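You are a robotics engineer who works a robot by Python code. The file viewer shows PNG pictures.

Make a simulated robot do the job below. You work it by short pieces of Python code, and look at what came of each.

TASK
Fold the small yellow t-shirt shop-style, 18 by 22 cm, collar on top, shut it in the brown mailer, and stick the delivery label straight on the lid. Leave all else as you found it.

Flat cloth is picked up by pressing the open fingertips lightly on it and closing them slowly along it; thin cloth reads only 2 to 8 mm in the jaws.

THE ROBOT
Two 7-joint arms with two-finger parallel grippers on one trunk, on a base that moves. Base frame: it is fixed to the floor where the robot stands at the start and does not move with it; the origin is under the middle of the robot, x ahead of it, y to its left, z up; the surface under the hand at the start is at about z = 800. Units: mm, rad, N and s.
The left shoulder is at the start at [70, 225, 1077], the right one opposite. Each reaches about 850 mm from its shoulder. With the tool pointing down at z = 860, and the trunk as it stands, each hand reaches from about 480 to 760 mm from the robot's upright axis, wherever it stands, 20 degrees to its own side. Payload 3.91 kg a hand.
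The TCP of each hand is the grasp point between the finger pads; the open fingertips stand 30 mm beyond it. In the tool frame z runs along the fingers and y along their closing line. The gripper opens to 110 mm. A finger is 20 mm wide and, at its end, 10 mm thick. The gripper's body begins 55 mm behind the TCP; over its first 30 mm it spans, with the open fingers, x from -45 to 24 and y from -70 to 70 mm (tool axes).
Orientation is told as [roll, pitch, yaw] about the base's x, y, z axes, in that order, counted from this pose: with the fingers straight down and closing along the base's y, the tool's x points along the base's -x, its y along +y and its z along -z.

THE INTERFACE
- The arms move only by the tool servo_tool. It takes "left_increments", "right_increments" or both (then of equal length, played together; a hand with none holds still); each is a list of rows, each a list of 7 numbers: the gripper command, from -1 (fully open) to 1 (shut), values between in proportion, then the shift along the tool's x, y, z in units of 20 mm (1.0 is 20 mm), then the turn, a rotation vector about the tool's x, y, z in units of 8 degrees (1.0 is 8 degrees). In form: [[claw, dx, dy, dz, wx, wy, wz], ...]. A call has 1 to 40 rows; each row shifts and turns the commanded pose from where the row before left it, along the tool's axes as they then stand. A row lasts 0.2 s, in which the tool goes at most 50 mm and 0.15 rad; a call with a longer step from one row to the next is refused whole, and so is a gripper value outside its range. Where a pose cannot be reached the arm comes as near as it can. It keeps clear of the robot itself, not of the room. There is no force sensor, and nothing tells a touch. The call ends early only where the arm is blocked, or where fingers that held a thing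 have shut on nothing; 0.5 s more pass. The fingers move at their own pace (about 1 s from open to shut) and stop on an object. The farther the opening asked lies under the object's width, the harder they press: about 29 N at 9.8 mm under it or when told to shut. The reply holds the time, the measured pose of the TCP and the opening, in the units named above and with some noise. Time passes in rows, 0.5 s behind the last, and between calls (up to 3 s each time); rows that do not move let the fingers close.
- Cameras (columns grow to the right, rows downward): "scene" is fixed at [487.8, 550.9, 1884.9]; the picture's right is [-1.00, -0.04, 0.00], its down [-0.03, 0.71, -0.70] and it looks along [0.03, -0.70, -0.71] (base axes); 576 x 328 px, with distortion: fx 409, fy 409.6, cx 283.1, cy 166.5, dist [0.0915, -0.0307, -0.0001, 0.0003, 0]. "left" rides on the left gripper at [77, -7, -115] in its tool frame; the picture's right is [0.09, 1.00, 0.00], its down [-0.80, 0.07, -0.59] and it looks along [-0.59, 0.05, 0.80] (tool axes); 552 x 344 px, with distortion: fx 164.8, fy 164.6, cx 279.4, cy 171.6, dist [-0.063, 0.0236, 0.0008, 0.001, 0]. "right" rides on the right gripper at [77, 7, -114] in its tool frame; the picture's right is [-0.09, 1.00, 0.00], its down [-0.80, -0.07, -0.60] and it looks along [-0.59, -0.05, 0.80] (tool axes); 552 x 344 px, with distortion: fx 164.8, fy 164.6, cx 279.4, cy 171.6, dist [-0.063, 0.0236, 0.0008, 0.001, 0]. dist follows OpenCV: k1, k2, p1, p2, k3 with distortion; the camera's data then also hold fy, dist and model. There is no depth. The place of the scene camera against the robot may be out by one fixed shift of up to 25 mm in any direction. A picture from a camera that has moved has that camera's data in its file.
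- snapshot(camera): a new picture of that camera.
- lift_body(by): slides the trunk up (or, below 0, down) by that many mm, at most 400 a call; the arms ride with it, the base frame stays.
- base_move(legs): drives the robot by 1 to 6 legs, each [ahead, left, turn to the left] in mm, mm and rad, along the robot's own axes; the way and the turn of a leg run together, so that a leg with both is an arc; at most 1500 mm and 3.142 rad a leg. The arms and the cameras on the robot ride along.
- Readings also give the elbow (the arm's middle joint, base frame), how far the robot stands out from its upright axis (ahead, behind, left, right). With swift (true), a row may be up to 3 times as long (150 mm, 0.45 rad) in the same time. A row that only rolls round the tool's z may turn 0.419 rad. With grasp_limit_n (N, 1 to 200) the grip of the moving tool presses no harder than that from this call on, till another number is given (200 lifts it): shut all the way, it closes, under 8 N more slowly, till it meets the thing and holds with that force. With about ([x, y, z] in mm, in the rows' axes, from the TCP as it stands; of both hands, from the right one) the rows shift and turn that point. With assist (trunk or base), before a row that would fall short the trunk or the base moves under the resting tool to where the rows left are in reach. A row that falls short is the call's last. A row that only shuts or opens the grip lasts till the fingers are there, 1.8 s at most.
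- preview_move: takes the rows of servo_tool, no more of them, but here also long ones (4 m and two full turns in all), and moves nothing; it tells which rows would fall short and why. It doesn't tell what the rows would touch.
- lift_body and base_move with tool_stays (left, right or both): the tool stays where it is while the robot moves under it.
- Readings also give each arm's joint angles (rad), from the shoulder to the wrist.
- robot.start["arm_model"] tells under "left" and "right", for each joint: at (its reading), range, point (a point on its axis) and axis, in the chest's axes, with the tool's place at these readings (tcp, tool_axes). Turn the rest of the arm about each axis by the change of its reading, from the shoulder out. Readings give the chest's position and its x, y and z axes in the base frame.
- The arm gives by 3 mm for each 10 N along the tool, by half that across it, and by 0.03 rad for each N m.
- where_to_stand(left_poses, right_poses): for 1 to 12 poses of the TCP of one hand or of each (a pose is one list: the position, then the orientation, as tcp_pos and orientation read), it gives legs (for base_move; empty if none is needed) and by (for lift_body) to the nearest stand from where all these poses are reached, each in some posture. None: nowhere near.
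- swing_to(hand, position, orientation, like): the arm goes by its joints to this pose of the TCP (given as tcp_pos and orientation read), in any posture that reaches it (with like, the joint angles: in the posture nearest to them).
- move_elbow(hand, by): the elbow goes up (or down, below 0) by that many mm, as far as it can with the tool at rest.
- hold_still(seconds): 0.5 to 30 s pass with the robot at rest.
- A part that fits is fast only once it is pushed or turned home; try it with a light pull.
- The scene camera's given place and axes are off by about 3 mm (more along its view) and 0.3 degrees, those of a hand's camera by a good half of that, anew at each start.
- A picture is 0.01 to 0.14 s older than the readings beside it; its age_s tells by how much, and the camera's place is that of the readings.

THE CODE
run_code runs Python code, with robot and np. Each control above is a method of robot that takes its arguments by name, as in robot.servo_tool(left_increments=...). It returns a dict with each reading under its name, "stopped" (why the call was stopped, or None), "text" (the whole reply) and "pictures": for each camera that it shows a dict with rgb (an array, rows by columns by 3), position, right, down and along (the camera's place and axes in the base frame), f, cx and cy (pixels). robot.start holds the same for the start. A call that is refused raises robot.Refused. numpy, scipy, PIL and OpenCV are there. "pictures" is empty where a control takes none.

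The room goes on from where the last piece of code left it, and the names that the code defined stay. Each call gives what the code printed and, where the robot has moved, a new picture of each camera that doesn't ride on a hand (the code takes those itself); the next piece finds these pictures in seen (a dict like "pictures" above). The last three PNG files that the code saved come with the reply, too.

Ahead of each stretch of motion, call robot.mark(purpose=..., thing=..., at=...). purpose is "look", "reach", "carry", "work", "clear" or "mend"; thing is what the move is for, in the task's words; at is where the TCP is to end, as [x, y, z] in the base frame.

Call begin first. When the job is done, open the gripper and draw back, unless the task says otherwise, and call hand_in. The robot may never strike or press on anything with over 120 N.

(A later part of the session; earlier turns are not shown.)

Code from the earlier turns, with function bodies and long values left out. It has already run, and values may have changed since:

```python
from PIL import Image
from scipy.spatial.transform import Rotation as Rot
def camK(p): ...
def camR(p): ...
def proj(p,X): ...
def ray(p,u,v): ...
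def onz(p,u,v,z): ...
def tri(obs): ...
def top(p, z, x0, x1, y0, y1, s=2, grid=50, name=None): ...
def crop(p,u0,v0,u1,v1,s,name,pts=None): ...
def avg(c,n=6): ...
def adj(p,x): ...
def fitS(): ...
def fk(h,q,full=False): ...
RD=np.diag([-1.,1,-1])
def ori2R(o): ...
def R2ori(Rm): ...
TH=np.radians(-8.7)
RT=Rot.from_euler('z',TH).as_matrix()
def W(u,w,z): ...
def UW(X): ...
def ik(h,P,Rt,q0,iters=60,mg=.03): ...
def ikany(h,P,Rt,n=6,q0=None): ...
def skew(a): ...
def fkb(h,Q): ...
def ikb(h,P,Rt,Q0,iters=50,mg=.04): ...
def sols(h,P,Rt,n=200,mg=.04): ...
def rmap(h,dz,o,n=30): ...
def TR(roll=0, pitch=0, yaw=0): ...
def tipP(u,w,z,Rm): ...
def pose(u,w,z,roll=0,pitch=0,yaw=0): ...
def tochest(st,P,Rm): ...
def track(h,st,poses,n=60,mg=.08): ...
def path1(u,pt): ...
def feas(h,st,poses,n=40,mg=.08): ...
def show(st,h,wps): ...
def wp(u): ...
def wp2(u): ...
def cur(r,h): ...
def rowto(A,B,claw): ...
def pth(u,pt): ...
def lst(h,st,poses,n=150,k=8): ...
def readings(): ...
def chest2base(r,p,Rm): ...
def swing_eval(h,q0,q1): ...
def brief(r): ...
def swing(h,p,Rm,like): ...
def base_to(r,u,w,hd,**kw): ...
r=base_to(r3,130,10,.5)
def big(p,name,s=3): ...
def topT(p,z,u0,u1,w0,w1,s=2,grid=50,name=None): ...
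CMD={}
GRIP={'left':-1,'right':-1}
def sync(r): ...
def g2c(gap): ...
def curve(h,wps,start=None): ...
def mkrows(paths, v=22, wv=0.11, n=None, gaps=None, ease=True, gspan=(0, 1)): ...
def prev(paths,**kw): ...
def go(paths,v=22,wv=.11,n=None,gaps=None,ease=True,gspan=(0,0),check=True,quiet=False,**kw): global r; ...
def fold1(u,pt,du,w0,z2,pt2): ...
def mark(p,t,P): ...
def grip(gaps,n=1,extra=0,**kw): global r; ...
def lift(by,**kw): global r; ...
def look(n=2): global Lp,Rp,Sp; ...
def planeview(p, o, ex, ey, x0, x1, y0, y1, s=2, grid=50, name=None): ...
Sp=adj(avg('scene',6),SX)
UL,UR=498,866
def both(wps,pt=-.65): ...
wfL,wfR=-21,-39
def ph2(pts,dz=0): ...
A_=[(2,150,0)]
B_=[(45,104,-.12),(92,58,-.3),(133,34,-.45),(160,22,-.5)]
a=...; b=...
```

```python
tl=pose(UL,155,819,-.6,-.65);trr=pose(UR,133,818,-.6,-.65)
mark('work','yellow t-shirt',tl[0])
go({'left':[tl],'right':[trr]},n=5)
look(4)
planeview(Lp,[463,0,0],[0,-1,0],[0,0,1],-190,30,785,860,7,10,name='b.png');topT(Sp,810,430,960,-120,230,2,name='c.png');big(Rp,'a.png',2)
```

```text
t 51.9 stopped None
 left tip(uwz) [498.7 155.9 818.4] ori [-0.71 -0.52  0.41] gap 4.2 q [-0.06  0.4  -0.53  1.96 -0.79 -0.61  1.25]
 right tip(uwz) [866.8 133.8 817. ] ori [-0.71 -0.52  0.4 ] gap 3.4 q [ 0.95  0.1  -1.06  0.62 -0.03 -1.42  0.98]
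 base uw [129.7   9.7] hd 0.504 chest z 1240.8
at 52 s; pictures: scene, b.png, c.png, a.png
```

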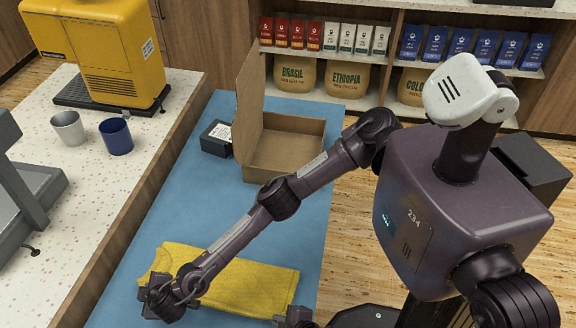

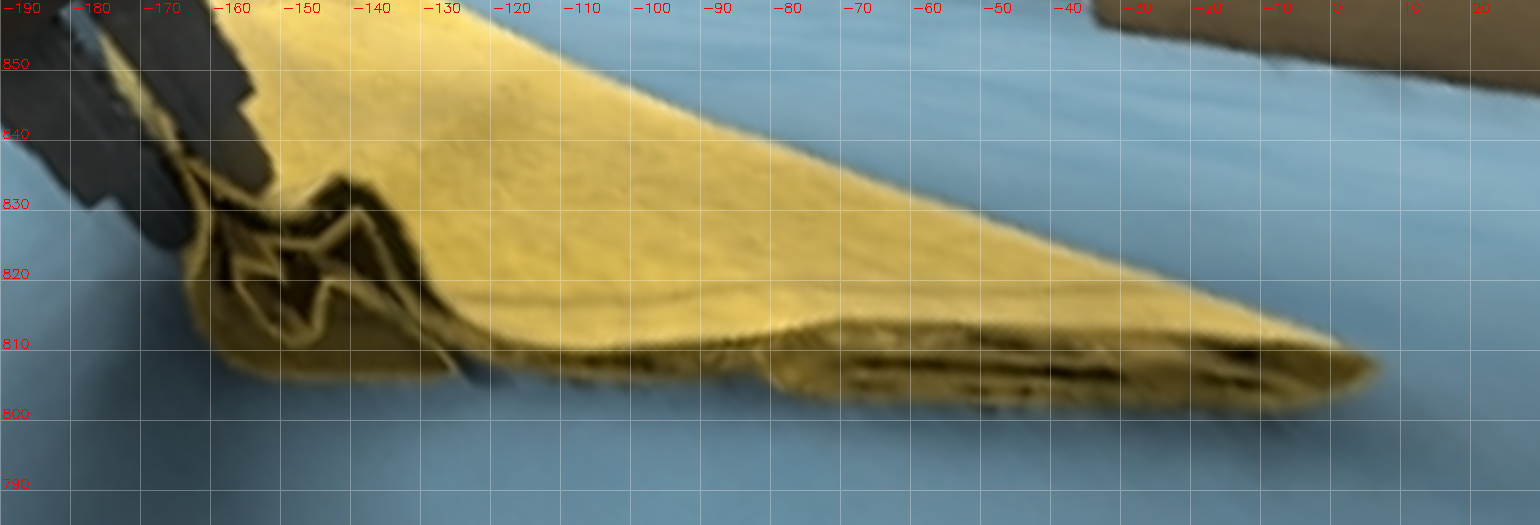

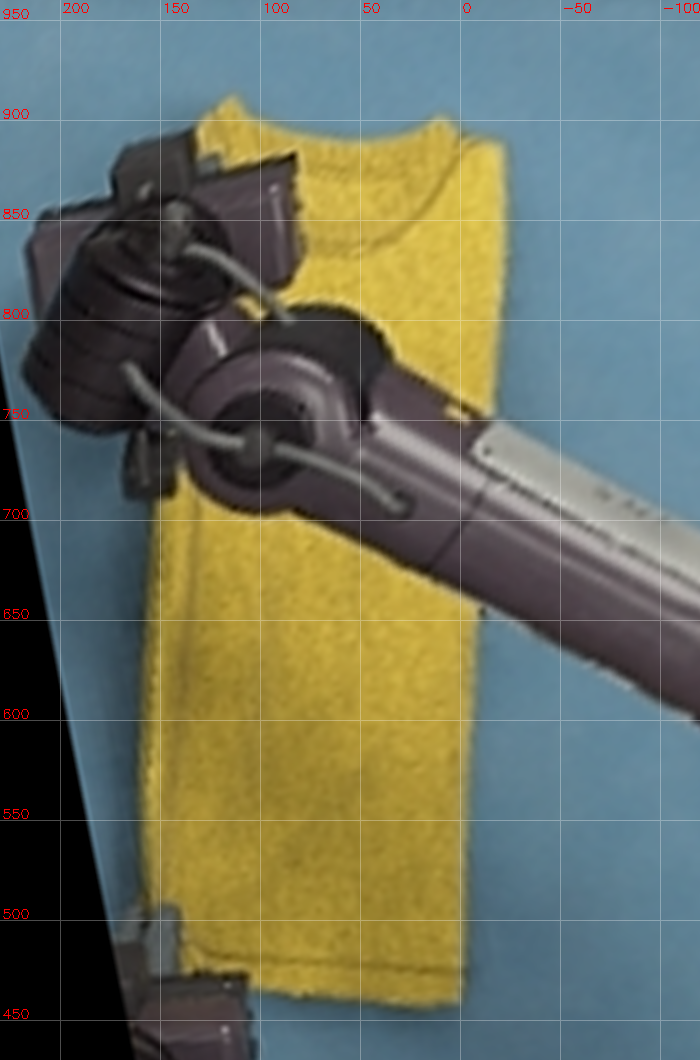

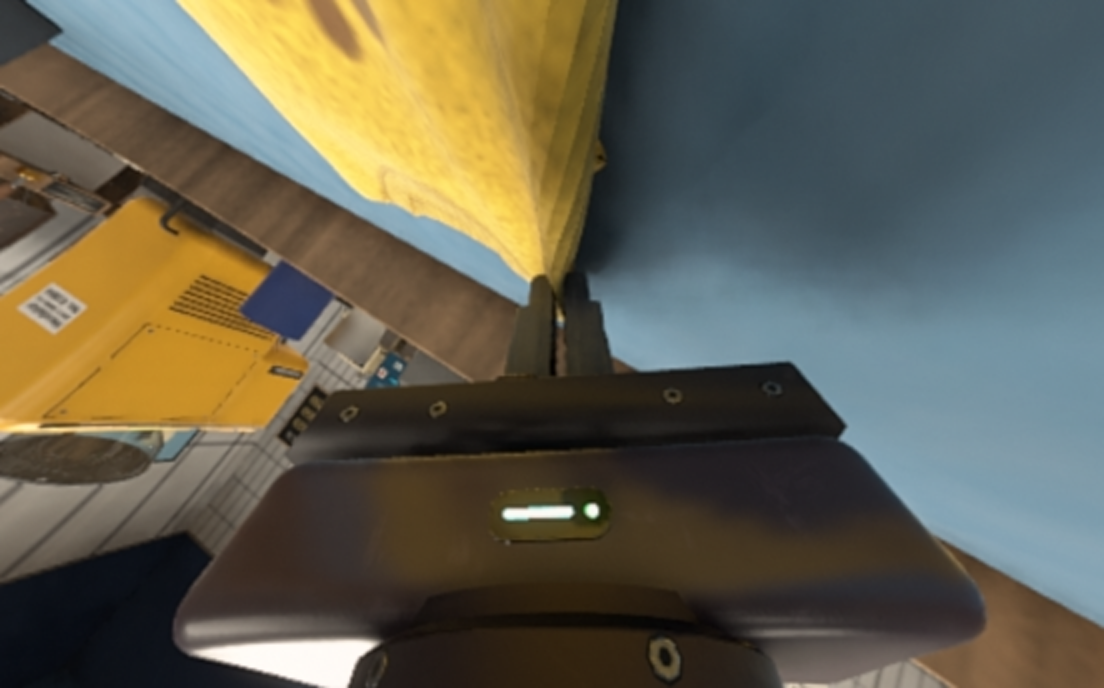

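```python
tl=pose(UL,205,900,-.3,-.65);trr=pose(UR-60,160,930,-.2,-.65)
mark('clear','yellow t-shirt',tl[0])
grip({'left':17,'right':17})
go({'left':[pose(UL-8,175,840,-.6,-.65),tl],'right':[pose(UR-12,150,842,-.55,-.65),trr]},v=20,gaps={'left':44,'right':44},gspan=(.2,.7))
look(4)
planeview(Lp,[463,0,0],[0,-1,0],[0,0,1],-190,30,785,860,7,10,name='b.png');topT(Sp,812,430,960,-120,230,2,name='c.png');big(Rp,'a.png',2)
```

```text
t 53.7 stopped None
 left tip(uwz) [499.  155.6 818.7] ori [-0.71 -0.52  0.4 ] gap 17.1 q [-0.05  0.4  -0.53  1.96 -0.8  -0.61  1.26]
 right tip(uwz) [866.9 133.7 816.6] ori [-0.71 -0.52  0.4 ] gap 16.7 q [ 0.95  0.1  -1.06  0.62 -0.03 -1.42  0.98]
 base uw [129.7   9.7] hd 0.504 chest z 1240.8
t 56.8 stopped None
 left tip(uwz) [498.9 206.  900. ] ori [-0.38 -0.62  0.23] gap 45.2 q [ 0.16  0.44 -0.5   2.17 -1.18 -0.92  1.6 ]
 right tip(uwz) [806.7 160.7 929.4] ori [-0.25 -0.64  0.15] gap 44.8 q [ 0.71  0.3  -0.72  1.44  0.   -1.65  0.96]
 base uw [129.7   9.7] hd 0.504 chest z 1240.8
at 57 s; pictures: scene, b.png, c.png, a.png
```

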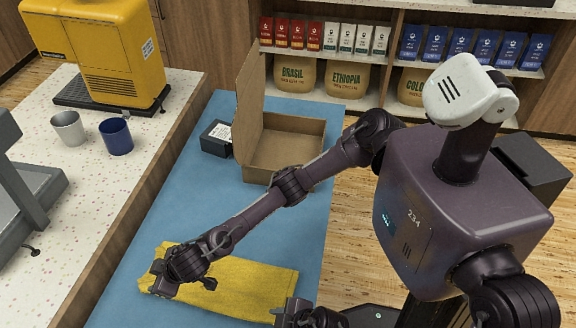

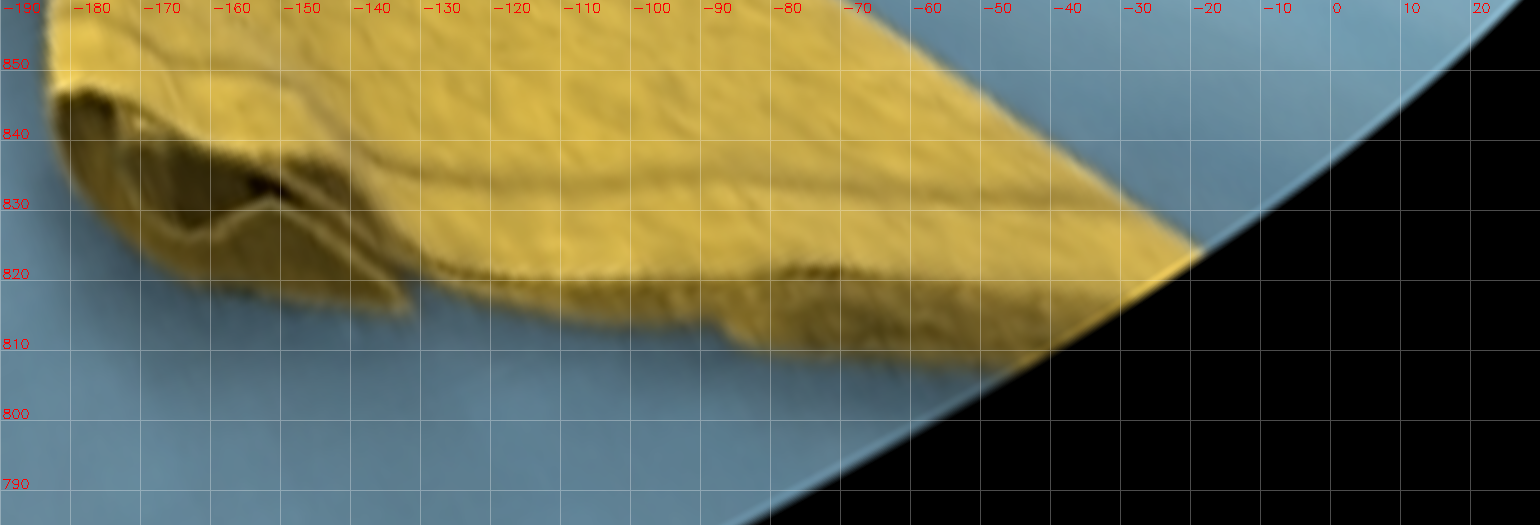

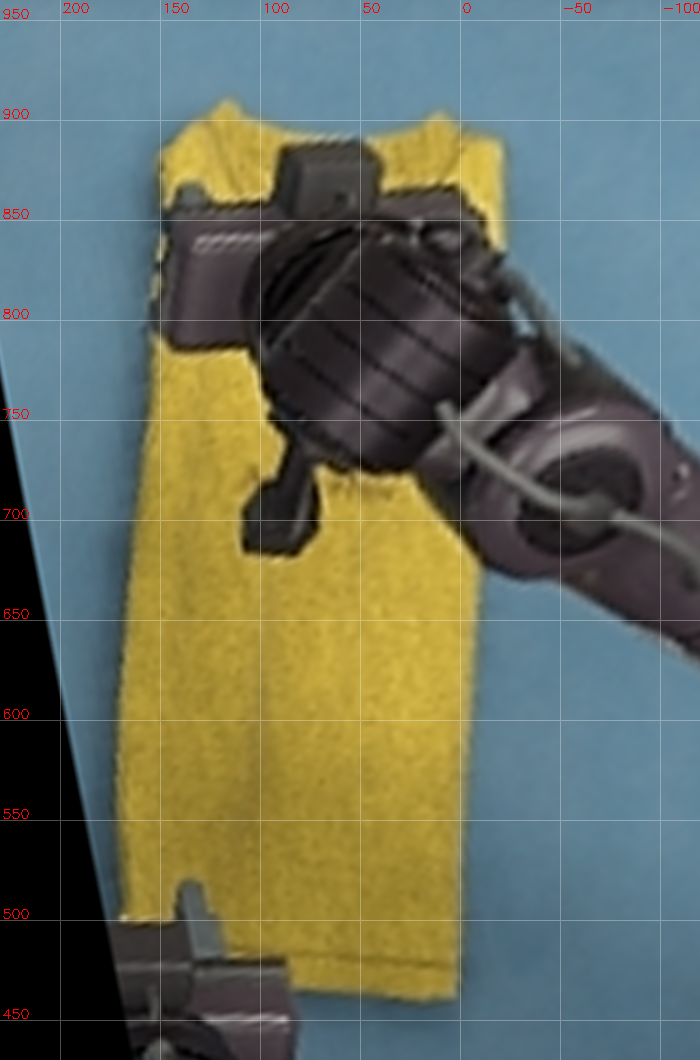

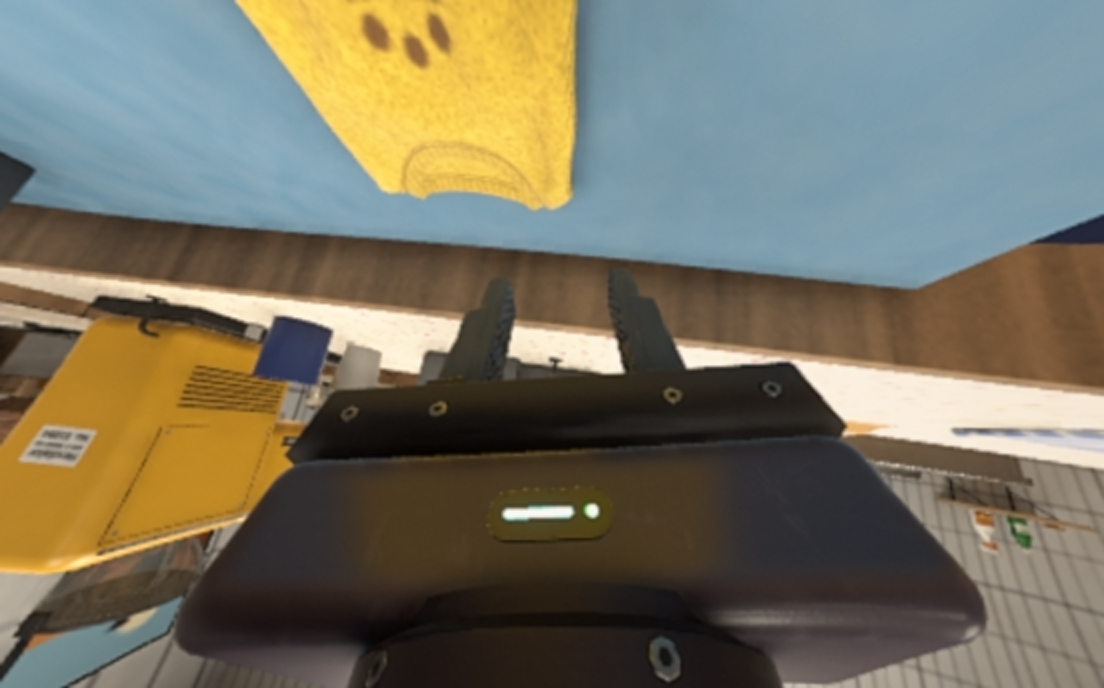

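```python
def pose2(u,w,z,roll=0,pitch=0,yaw=0,turn=0):
    Rm=RT@Rot.from_euler('z',turn).as_matrix()@Rot.from_euler('y',pitch).as_matrix()@Rot.from_euler('x',roll).as_matrix()@Rot.from_euler('z',yaw).as_matrix()@RD
    return (tipP(u,w,z,Rm),Rm)
def pair(u,w,z,pt,turn=0,half=65,out=.2):
    du=-np.sin(turn)*half;dw=np.cos(turn)*half
    return {'left':pose2(u+du,w+dw,z,-out,pt,-np.pi/2,turn),'right':pose2(u-du,w-dw,z,out,pt,np.pi/2,turn)}
def stnow():
    b=r['robot x, y, heading'];q=UW([b[0],b[1],0]);return (q[0],q[1],b[2]-TH,r['chest position'][2])
def rel(st,ps,st2=None):
    # pose planned for stand st, expressed for the present stand
    u0,w0,hd,cz=st2 or stnow(); p,Rm=tochest(st,*ps); Rz=Rot.from_euler('z',TH+hd).as_matrix()
    return (Rz@(p+[2,-2,0])+W(u0,w0,cz),Rz@Rm)
def seq(*items):
    out={'left':[],'right':[]}
    for st,pr in items:
        for h in pr: out[h].append(rel(st,pr[h]) if st else pr[h])
    return {h:v for h,v in out.items() if v}
for u0 in [130,170]:
    SA=(u0,77,-.05,1240);SB=(u0,-470,0,1340)
    mid={'left':pose(600,290,930,-.2,-.5,-.5),'right':pose(720,160,940,0,-.5,.9)}
    prev(seq((None,mid),(SA,pair(680,77,900,-.2,-.05)),(SA,pair(684,77,810,0,-.05)),(SA,pair(670,77,920,-.15,-.05)),(SA,pair(650,77,1020,-.6,-.05)),(SB,pair(680,-470,1020,-.6)),(SB,pair(600,-470,930,-.65)),(SB,pair(520,-470,862,-.7)),(SB,pair(480,-470,920,-.7))))
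```

```text
right hand would fall short: row 1, 2, 3, 4, 5, 6, 7 (row 1: the arm would meet the robot's body; short by 14.0 mm and 0.14 rad; another posture of the arm reaches the last pose; with assist the robot looks for a place from which the rows are in reach)
right hand would fall short: row 1, 2, 3, 4, 5, 6 (row 1: the arm would meet the robot's body; short by 14.0 mm and 0.14 rad; another posture of the arm reaches the last pose; with assist the robot looks for a place from which the rows are in reach)
at 57 s; pictures: scene
```

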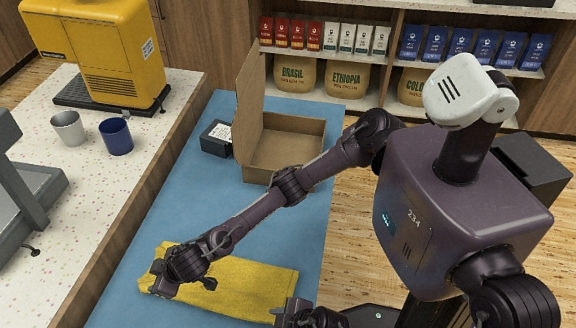

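```python
def pv(paths):
    rows={h:[] for h in paths}
    for h in paths:
        A=CMD[h]
        for B in paths[h]: rows[h].append(rowto(A,B,GRIP[h]));A=B
    t=robot.preview_move(**{h+'_increments':rows[h] for h in rows})['text']
    import re
    return re.sub(r'; with assist[^)]*\)',')',t).replace('\n',' || ')
for ps in [pose(720,160,940,0,-.5,0),pose(720,160,940,0,-.5,.9),pose(720,60,940,0,-.5,.9),pose(720,60,900,0,-.5,.9),pose(806,160,930,0,-.65,.9),pose(806,160,930,0,-.65,1.6),pose(806,160,930,0,-.65,-1.1)]:
    print(pv({'right':[ps]}))
print()
for ps in [pose(600,290,930,-.2,-.5,-.5),pose(600,350,900,-.2,-.3,-1.1)]:
    print(pv({'left':[ps]}))
print(pv({'left':[pose(600,350,900,-.2,-.3,-.5)],'right':[pose(720,160,940,0,-.5,0)]}))
```

```text
every row is in reach
right hand would fall short: row 1 (row 1: the arm would meet the robot's body; short by 14.0 mm and 0.14 rad; another posture of the arm reaches the last pose)
right hand would fall short: row 1 (row 1: the arm would meet the robot's body; short by 37.0 mm and 0.227 rad; another posture of the arm reaches the last pose)
right hand would fall short: row 1 (row 1: the arm would meet the robot's body; short by 10.0 mm and 0.052 rad; another posture of the arm reaches the last pose)
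every row is in reach
every row is in reach
every row is in reach

every row is in reach
every row is in reach
every row is in reach
at 57 s; pictures: scene
```

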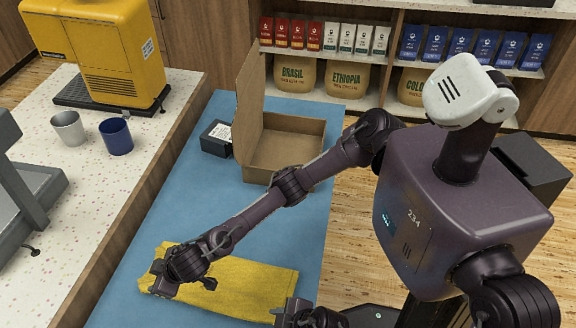

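```python
for u0 in [100,130,160]:
    SA=(u0,77,-.05,1240);SB=(u0,-470,0,1340)
    mid={'left':pose(570,290,910,-.25,-.65,-.6),'right':pose(760,180,920,0,-.8,1.1)}
    print(u0,pv(seq((None,mid),(SA,pair(680,77,890,-.45,-.05)),(SA,pair(684,77,840,0,-.05)),(SA,pair(684,77,810,0,-.05)),(SA,pair(670,77,920,-.3,-.05)),(SA,pair(650,77,1020,-.65,-.05)),(SB,pair(680,-470,1020,-.6)),(SB,pair(600,-470,930,-.65)),(SB,pair(520,-470,862,-.7)),(SB,pair(480,-470,920,-.7)))))
```

```text
100 every row is in reach
130 every row is in reach
160 every row is in reach
at 57 s; pictures: scene
```

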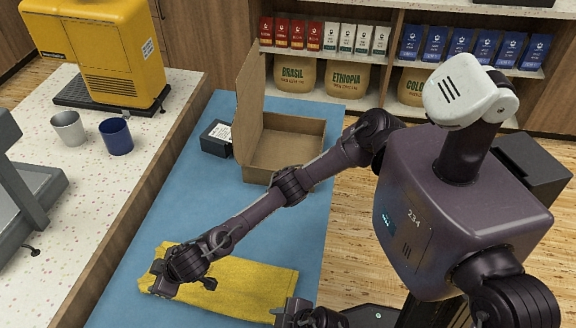

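```python
SA=(110,77,-.05,1240)
mark('reach','yellow t-shirt',pair(684,77,810,0,-.05)['left'][0])
go(seq((None,mid),(SA,pair(680,77,895,-.45,-.05))),v=28,wv=.12,gaps={'left':56,'right':56},gspan=(0,.5))
look(6);Sstrip=Sp
topT(Sp,812,430,960,-120,230,2.2,name='c.png');big(Rp,'a.png',2)
```

```text
t 61.6 stopped None
 left tip(uwz) [583.4 368.  895.8] ori [ 0.45 -0.18 -1.15] gap 56.2 q [ 0.84  0.58 -0.85  1.68 -1.32 -0.74  0.58]
 right tip(uwz) [646.5 253.9 895.6] ori [-0.46 -0.18  2.16] gap 55.9 q [ 0.4  -0.1  -0.13  1.62 -1.31 -1.47 -0.14]
 base uw [129.7   9.7] hd 0.504 chest z 1240.7
at 62 s; pictures: scene, c.png, a.png
```

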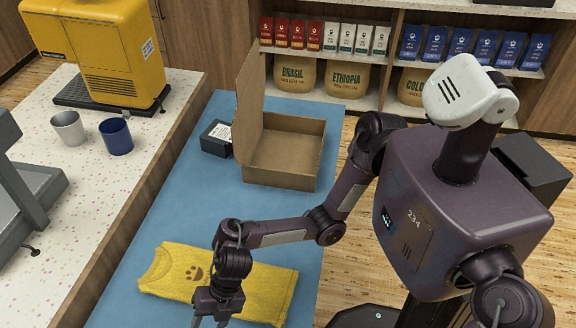

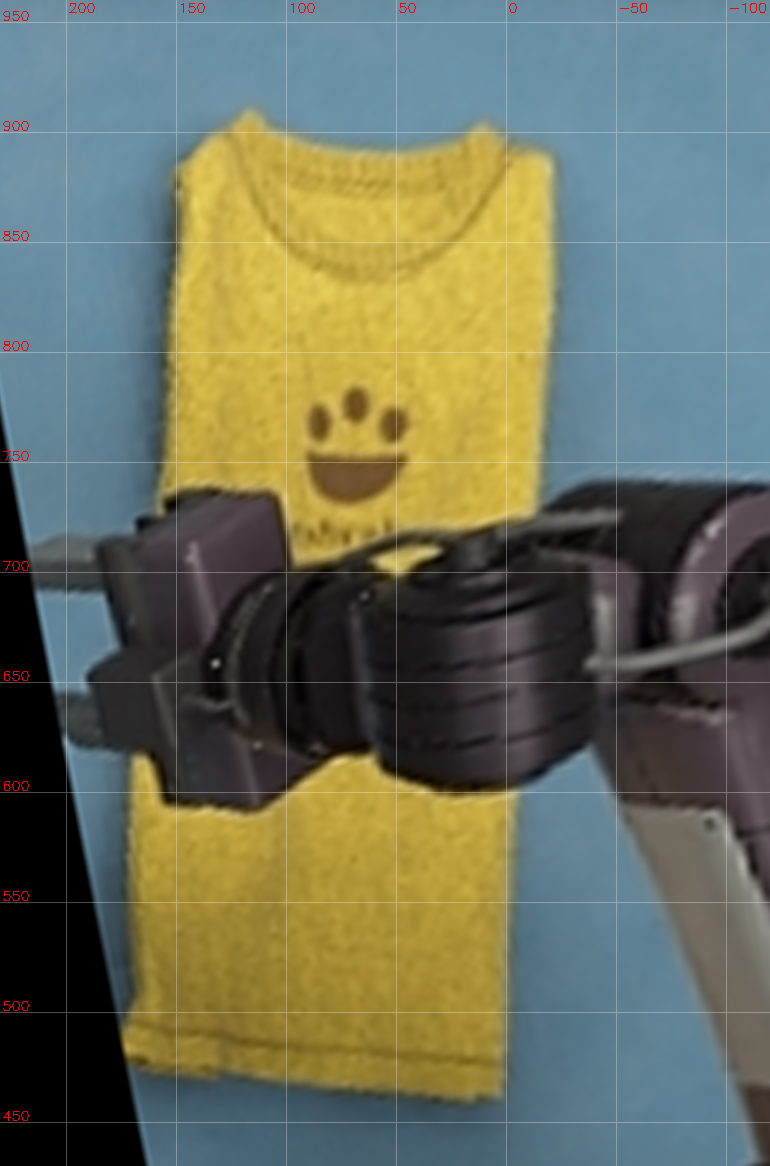

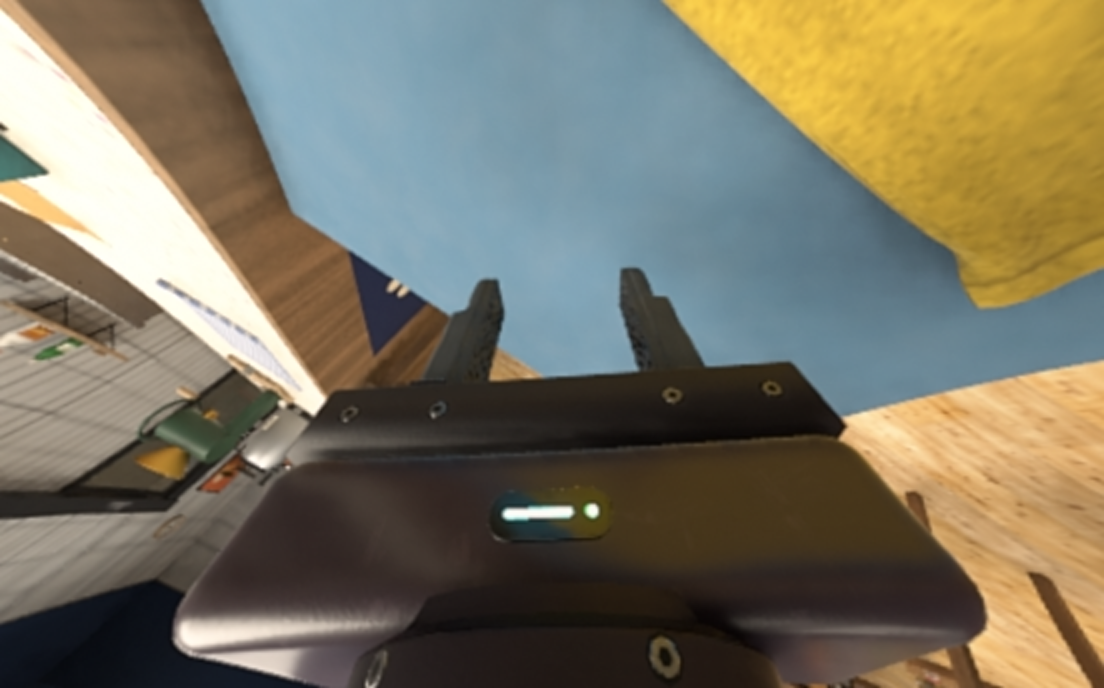

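```python
r=base_to(r,110,77,-.05); sync(r)
go(seq((None,pair(686,77,838,0,-.055,half=64))),v=22,wv=.11)
look(4)
big(Lp,'a.png',2);big(Rp,'b.png',2)
a=topT(Lp,814,560,820,60,230,3);b=topT(Rp,810,560,820,-70,100,3)
Image.fromarray(np.hstack([a,b])).save('c.png')
```

```text
t 63.6 stopped None
 left tip(uwz) [683.  145.1 895.9] ori [ 0.46 -0.18 -1.7 ] gap 56.2 q [ 0.83  0.58 -0.85  1.69 -1.32 -0.75  0.58]
 right tip(uwz) [677.6  14.4 895.6] ori [-0.46 -0.18  1.61] gap 55.9 q [ 0.4  -0.1  -0.13  1.62 -1.31 -1.47 -0.14]
 base uw [107.2  79.2] hd -0.050 chest z 1240.7
Traceback (most recent call last):
  File "code39", line 3, in <module>
    go(seq((None,pair(686,77,838,0,-.055,half=64))),v=22,wv=.11)
    ~~^^^^^^^^^^^^^^^^^^^^^^^^^^^^^^^^^^^^^^^^^^^^^^^^^^^^^^^^^^
  File "code19", line 40, in go
    if 'short' in t and 'no row' not in t.lower(): raise RuntimeError(t)
                                                   ^^^^^^^^^^^^^^^^^^^^^
RuntimeError: right hand would fall short: row 2, 3, 4, 5, 6 (row 2: the arm would meet the robot's body; short by 10.0 mm and 0.087 rad; another posture of the arm reaches the last pose; with assist the robot looks for a place from which the rows are in reach)
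at 64 s; pictures: scene
```

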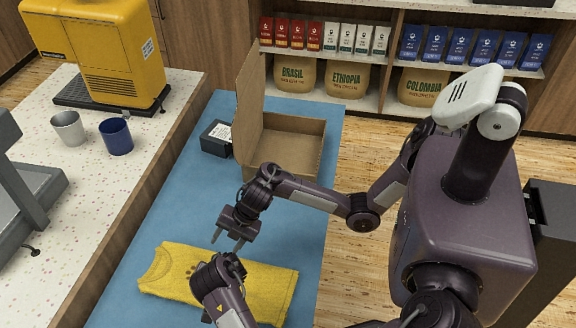

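```python
def lsol(h,ps,k=10,st=None):
    p,Rm=tochest(st or stnow(),*ps);Q,pts=sols(h,p,Rm,300,.05)
    if not len(Q): print('none');return
    o=np.lexsort((Q[:,4],Q[:,1]>1.5));Q=Q[o];pts=pts[o]
    for i in np.linspace(0,len(Q)-1,k).astype(int): print('  ',Q[i],'elbow',pts[i,3].round())
lsol('right',pair(686,77,838,0,-.055,half=64)['right'])
print(r['right_elbow'],r['left_elbow'])
def pvr(paths,**kw):
    rows=mkrows(paths,**kw)
    import re
    t=robot.preview_move(**{h+'_increments':rows[h][:40] for h in rows})['text']
    return re.sub(r'; with assist[^)]*\)',')',t).replace('\n',' || ')
for out in [.2,.3,.4]:
  for m in [None,(686,77,850,-.35)]:
    its=[(None,pair(*m,-.055,half=64,out=out))] if m else []
    print(out,m,pvr(seq(*its,(None,pair(686,77,838,0,-.055,half=64,out=out)),(None,pair(686,77,806,0,-.055,half=64,out=out)))))
```

```text
[ 1.19  0.2  -1.23  0.89 -1.41 -0.28  0.58] elbow [ 347. -264. -101.]
   [ 1.22  0.21 -1.29  0.9  -1.39 -0.22  0.6 ] elbow [ 349. -266.  -94.]
   [ 1.29  0.22 -1.46  0.94 -1.32 -0.09  0.67] elbow [ 354. -270.  -77.]
   [ 1.41  0.23 -1.7   1.   -1.21  0.1   0.78] elbow [ 360. -271.  -49.]
   [ 1.48  0.22 -1.86  1.04 -1.11  0.21  0.87] elbow [ 363. -269.  -29.]
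   [ 0.58 -0.3   0.15  1.14 -0.82 -1.75 -0.72] elbow [ 242. -137. -228.]
   [ 1.79  0.06 -2.52  1.2  -0.5   0.56  1.39] elbow [ 363. -228.   52.]
   [ 0.51 -0.27 -0.12  1.24  0.15 -1.74 -1.48] elbow [ 225. -142. -242.]
   [ 0.53 -0.26 -0.2   1.21  0.48 -1.74 -1.74] elbow [ 232. -144. -238.]
   [ 0.73 -0.3  -0.28  0.9   1.4  -1.73 -2.55] elbow [ 272. -129. -198.]
[281.0, -168.0, 973.0] [461.0, 377.0, 1076.0]
0.2 None right hand would fall short: row 2, 3, 4, 5 (row 2: the arm would meet the robot's body; short by 8.0 mm and 0.07 rad; another posture of the arm reaches the last pose)
0.2 (686, 77, 850, -0.35) right hand would fall short: row 6, 7 (row 6: the arm would meet the robot's body; short by 3.0 mm and 0.105 rad; another posture of the arm reaches the last pose)
0.3 None right hand would fall short: row 2, 3, 4, 5 (row 2: the arm would meet the robot's body; short by 8.0 mm and 0.07 rad; another posture of the arm reaches the last pose)
0.3 (686, 77, 850, -0.35) right hand would fall short: row 6, 7 (row 6: the arm would meet the robot's body; short by 3.0 mm and 0.087 rad; another posture of the arm reaches the last pose)
0.4 None right hand would fall short: row 2, 3, 4, 5 (row 2: the arm would meet the robot's body; short by 8.0 mm and 0.087 rad; another posture of the arm reaches the last pose)
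0.4 (686, 77, 850, -0.35) every row is in reach
at 64 s; pictures: scene
```

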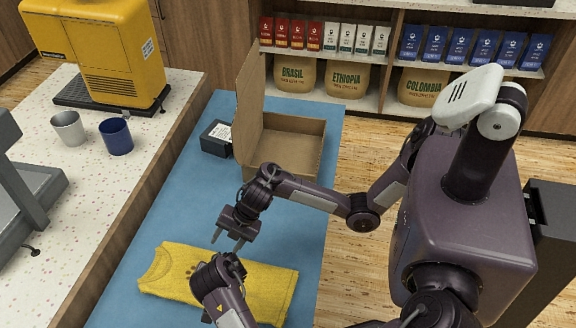

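```python
SB=(110,-470,0,1340);kw_=dict(half=62,out=.4)
p=seq((None,pair(686,77,850,-.35,-.055,**kw_)),(None,pair(686,77,836,0,-.055,**kw_)),(None,pair(686,77,806,0,-.055,**kw_)),(None,pair(680,77,900,-.25,-.05,**kw_)),(None,pair(650,77,1020,-.65,-.05,**kw_)),(SB,pair(680,-470,1020,-.6,**kw_)),(SB,pair(600,-470,930,-.65,**kw_)),(SB,pair(520,-470,862,-.7,**kw_)))
print(pvr(p,v=26,wv=.12),len(mkrows(p,v=26,wv=.12)['left']))
```

```text
every row is in reach 29
at 64 s; pictures: scene
```

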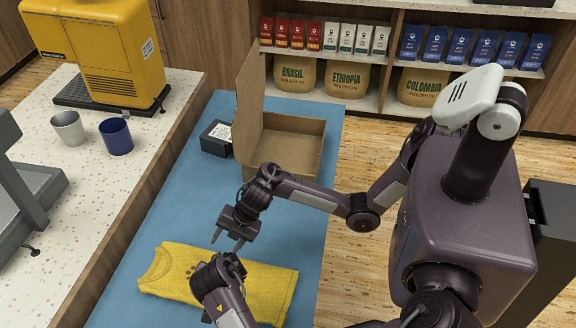

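```python
go(seq((None,pair(686,77,852,-.35,-.055,**kw_)),(None,pair(686,77,834,0,-.055,**kw_))),v=26,wv=.12)
look(4)
big(Lp,'a.png',2);big(Rp,'b.png',2)
a=topT(Lp,814,560,820,60,230,3);b=topT(Rp,810,560,820,-70,100,3)
Image.fromarray(np.hstack([a,b])).save('c.png')
```

```text
t 66.4 stopped None
 left tip(uwz) [690.  138.5 833.7] ori [ 0.   -0.4  -1.63] gap 56.2 q [ 1.04  0.42 -1.02  1.04 -1.4  -0.21  0.41]
 right tip(uwz) [682.7  15.4 833.1] ori [ 0.   -0.4   1.52] gap 55.9 q [ 0.94  0.23 -0.74  0.96 -1.47 -0.5   0.37]
 base uw [107.2  79.2] hd -0.050 chest z 1239.9
at 66 s; pictures: scene, a.png, b.png, c.png
```

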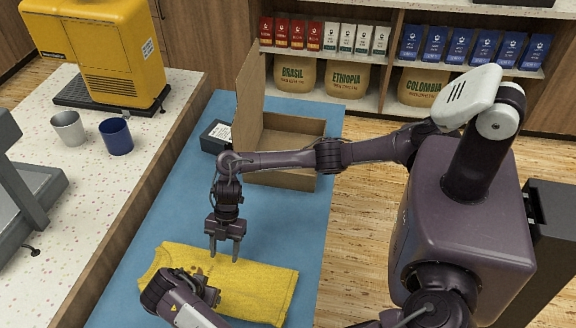

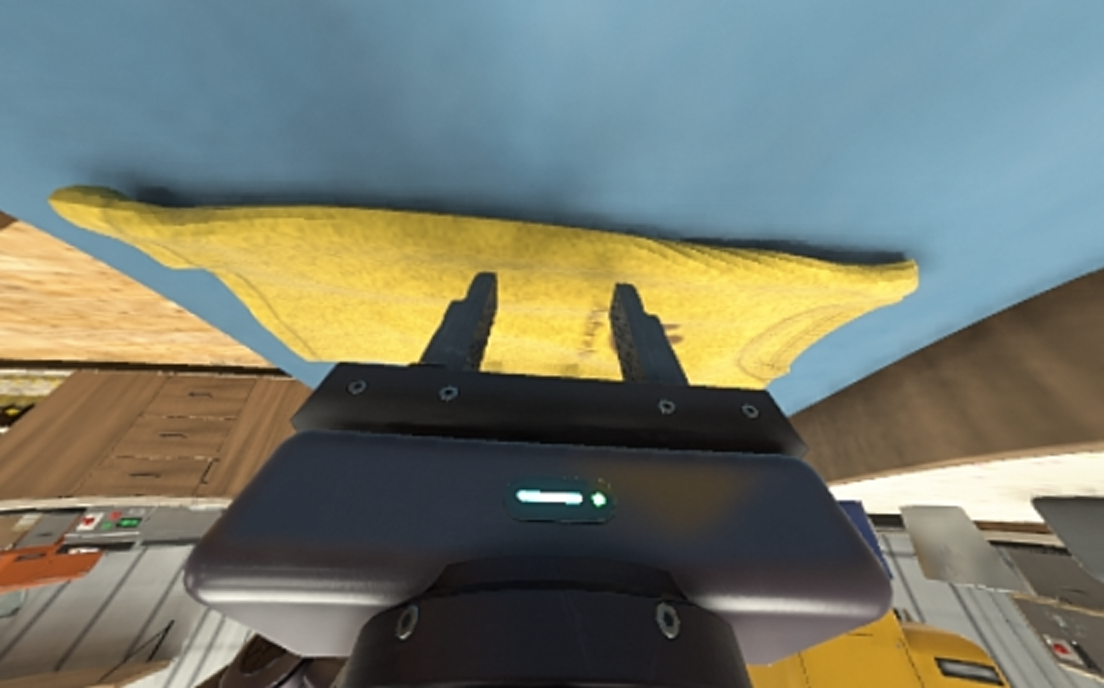

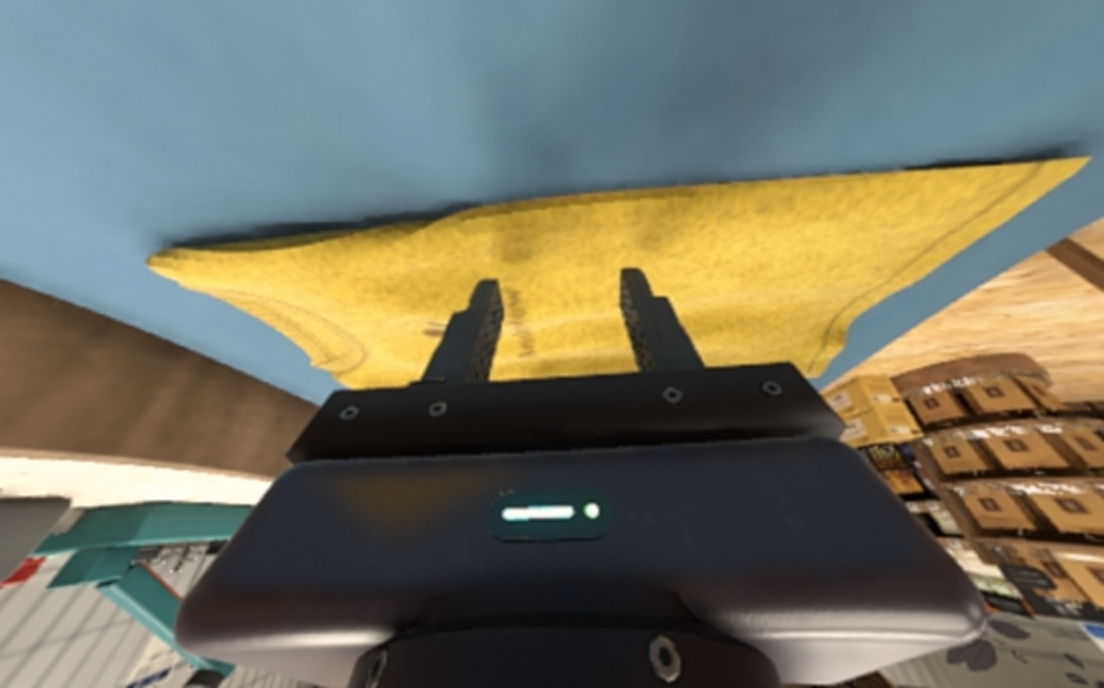

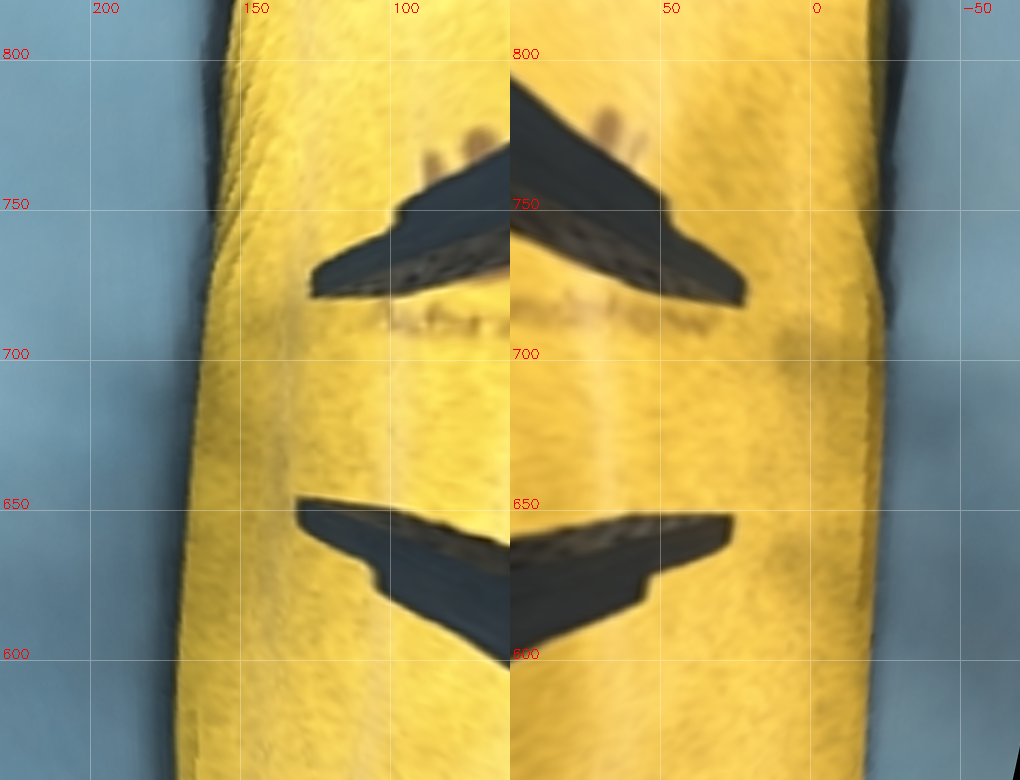

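```python
kw_=dict(half=63,out=.4)
go(seq((None,pair(685.5,75,805.5,0,-.055,**kw_))),n=5)
grip({'left':0,'right':0},n=6)
look(3)
crop(Lp,160,65,400,195,6,'a.png');crop(Rp,160,65,400,195,6,'b.png')
```

```text
t 67.7 stopped None
 left tip(uwz) [689.1 137.7 808.2] ori [ 0.01 -0.4  -1.63] gap 56.2 q [ 1.05  0.42 -1.11  1.   -1.31 -0.15  0.38]
 right tip(uwz) [682.4  13.  808.4] ori [-0.   -0.41  1.52] gap 55.9 q [ 0.97  0.27 -0.92  0.94 -1.36 -0.36  0.36]
 base uw [107.2  79.3] hd -0.050 chest z 1240.4
t 70.8 stopped None
 left tip(uwz) [689.2 137.1 808.1] ori [ 0.   -0.4  -1.62] gap 8.0 q [ 1.05  0.42 -1.11  1.   -1.31 -0.15  0.39]
 right tip(uwz) [682.5  12.6 808.4] ori [-0.   -0.4   1.52] gap 6.5 q [ 0.97  0.27 -0.92  0.93 -1.36 -0.36  0.36]
 base uw [107.1  79.3] hd -0.050 chest z 1240.1
at 71 s; pictures: scene, a.png, b.png
```

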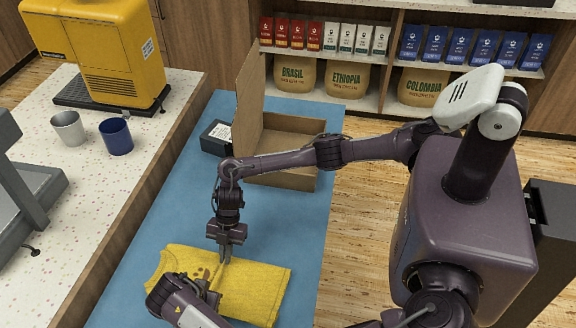

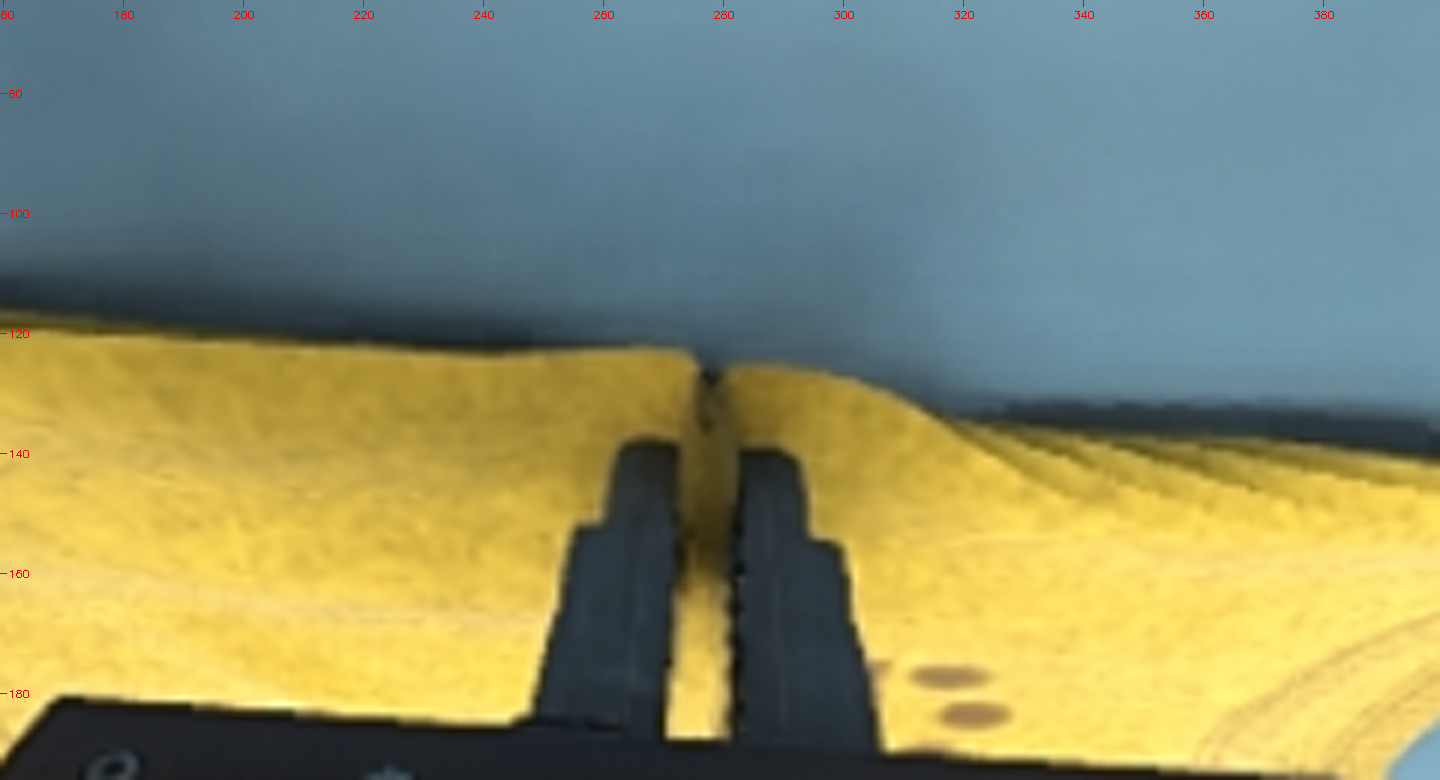

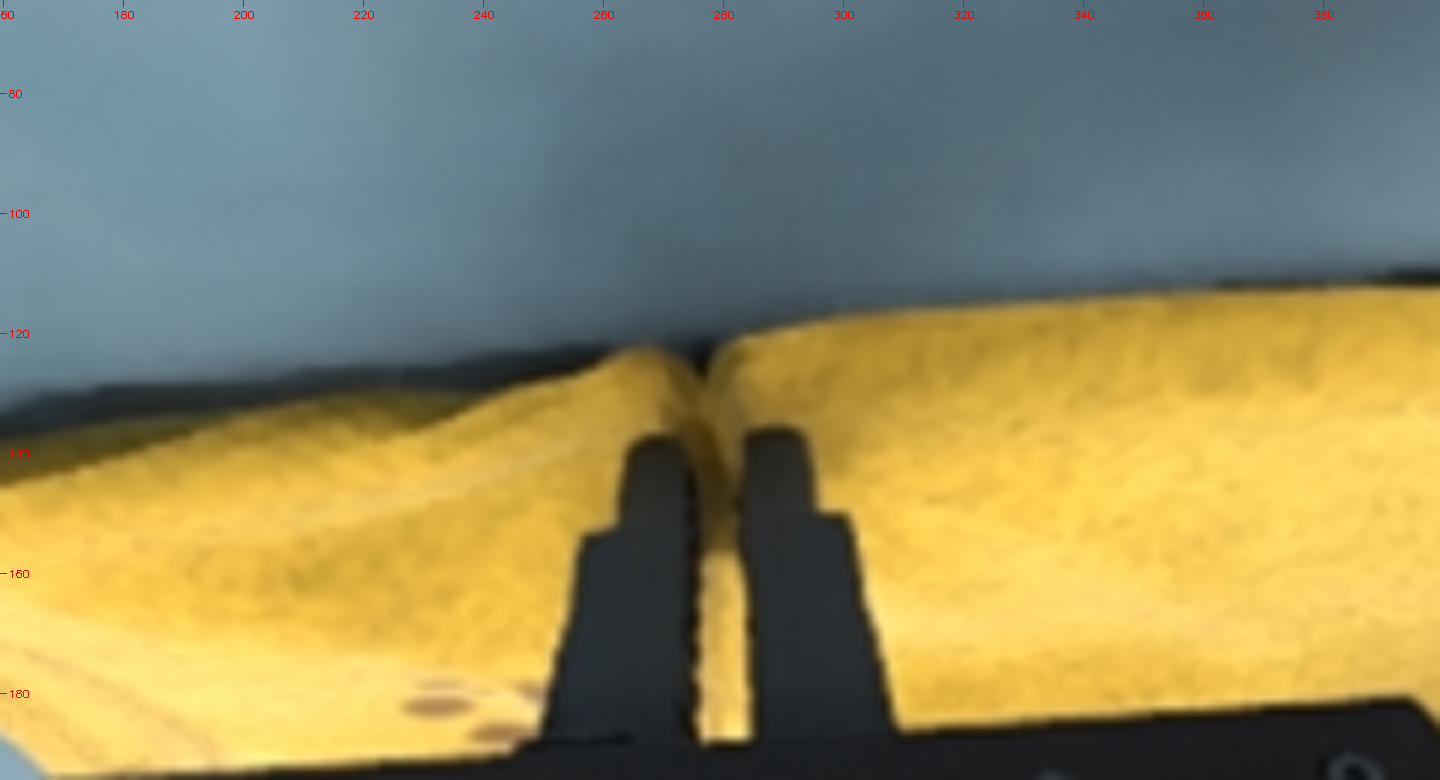

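```python
mark('carry','yellow t-shirt',pair(520,-470,862,-.7,**kw_)['left'][0])
go(seq((None,pair(684,75,850,-.05,-.055,**kw_)),(None,pair(645,77,935,-.3,-.05,**kw_))),v=16)
lift(190)
look(3)
big(Lp,'a.png',2);big(Rp,'b.png',2);crop(Sp,120,130,380,328,5,'c.png')
```

```text
t 73.5 stopped None
 left tip(uwz) [647.8 139.6 935. ] ori [ 0.32 -0.38 -1.74] gap 7.2 q [ 1.09  0.77 -1.09  1.78 -1.26 -0.26  0.76]
 right tip(uwz) [641.4  14.4 934.9] ori [-0.32 -0.38  1.64] gap 6.1 q [ 1.11  0.64 -1.12  1.75 -1.27 -0.34  0.82]
 base uw [107.1  79.3] hd -0.050 chest z 1240.6
t 76.5 stopped None
 left tip(uwz) [ 649.1  139.8 1124.3] ori [ 0.32 -0.38 -1.74] gap 7.2 q [ 1.1   0.77 -1.1   1.78 -1.26 -0.26  0.76]
 right tip(uwz) [ 642.1   14.8 1123.4] ori [-0.32 -0.38  1.64] gap 6.1 q [ 1.11  0.64 -1.12  1.75 -1.27 -0.33  0.83]
 base uw [107.1  79.3] hd -0.050 chest z 1429.6
at 78 s; pictures: scene, a.png, b.png, c.png
```

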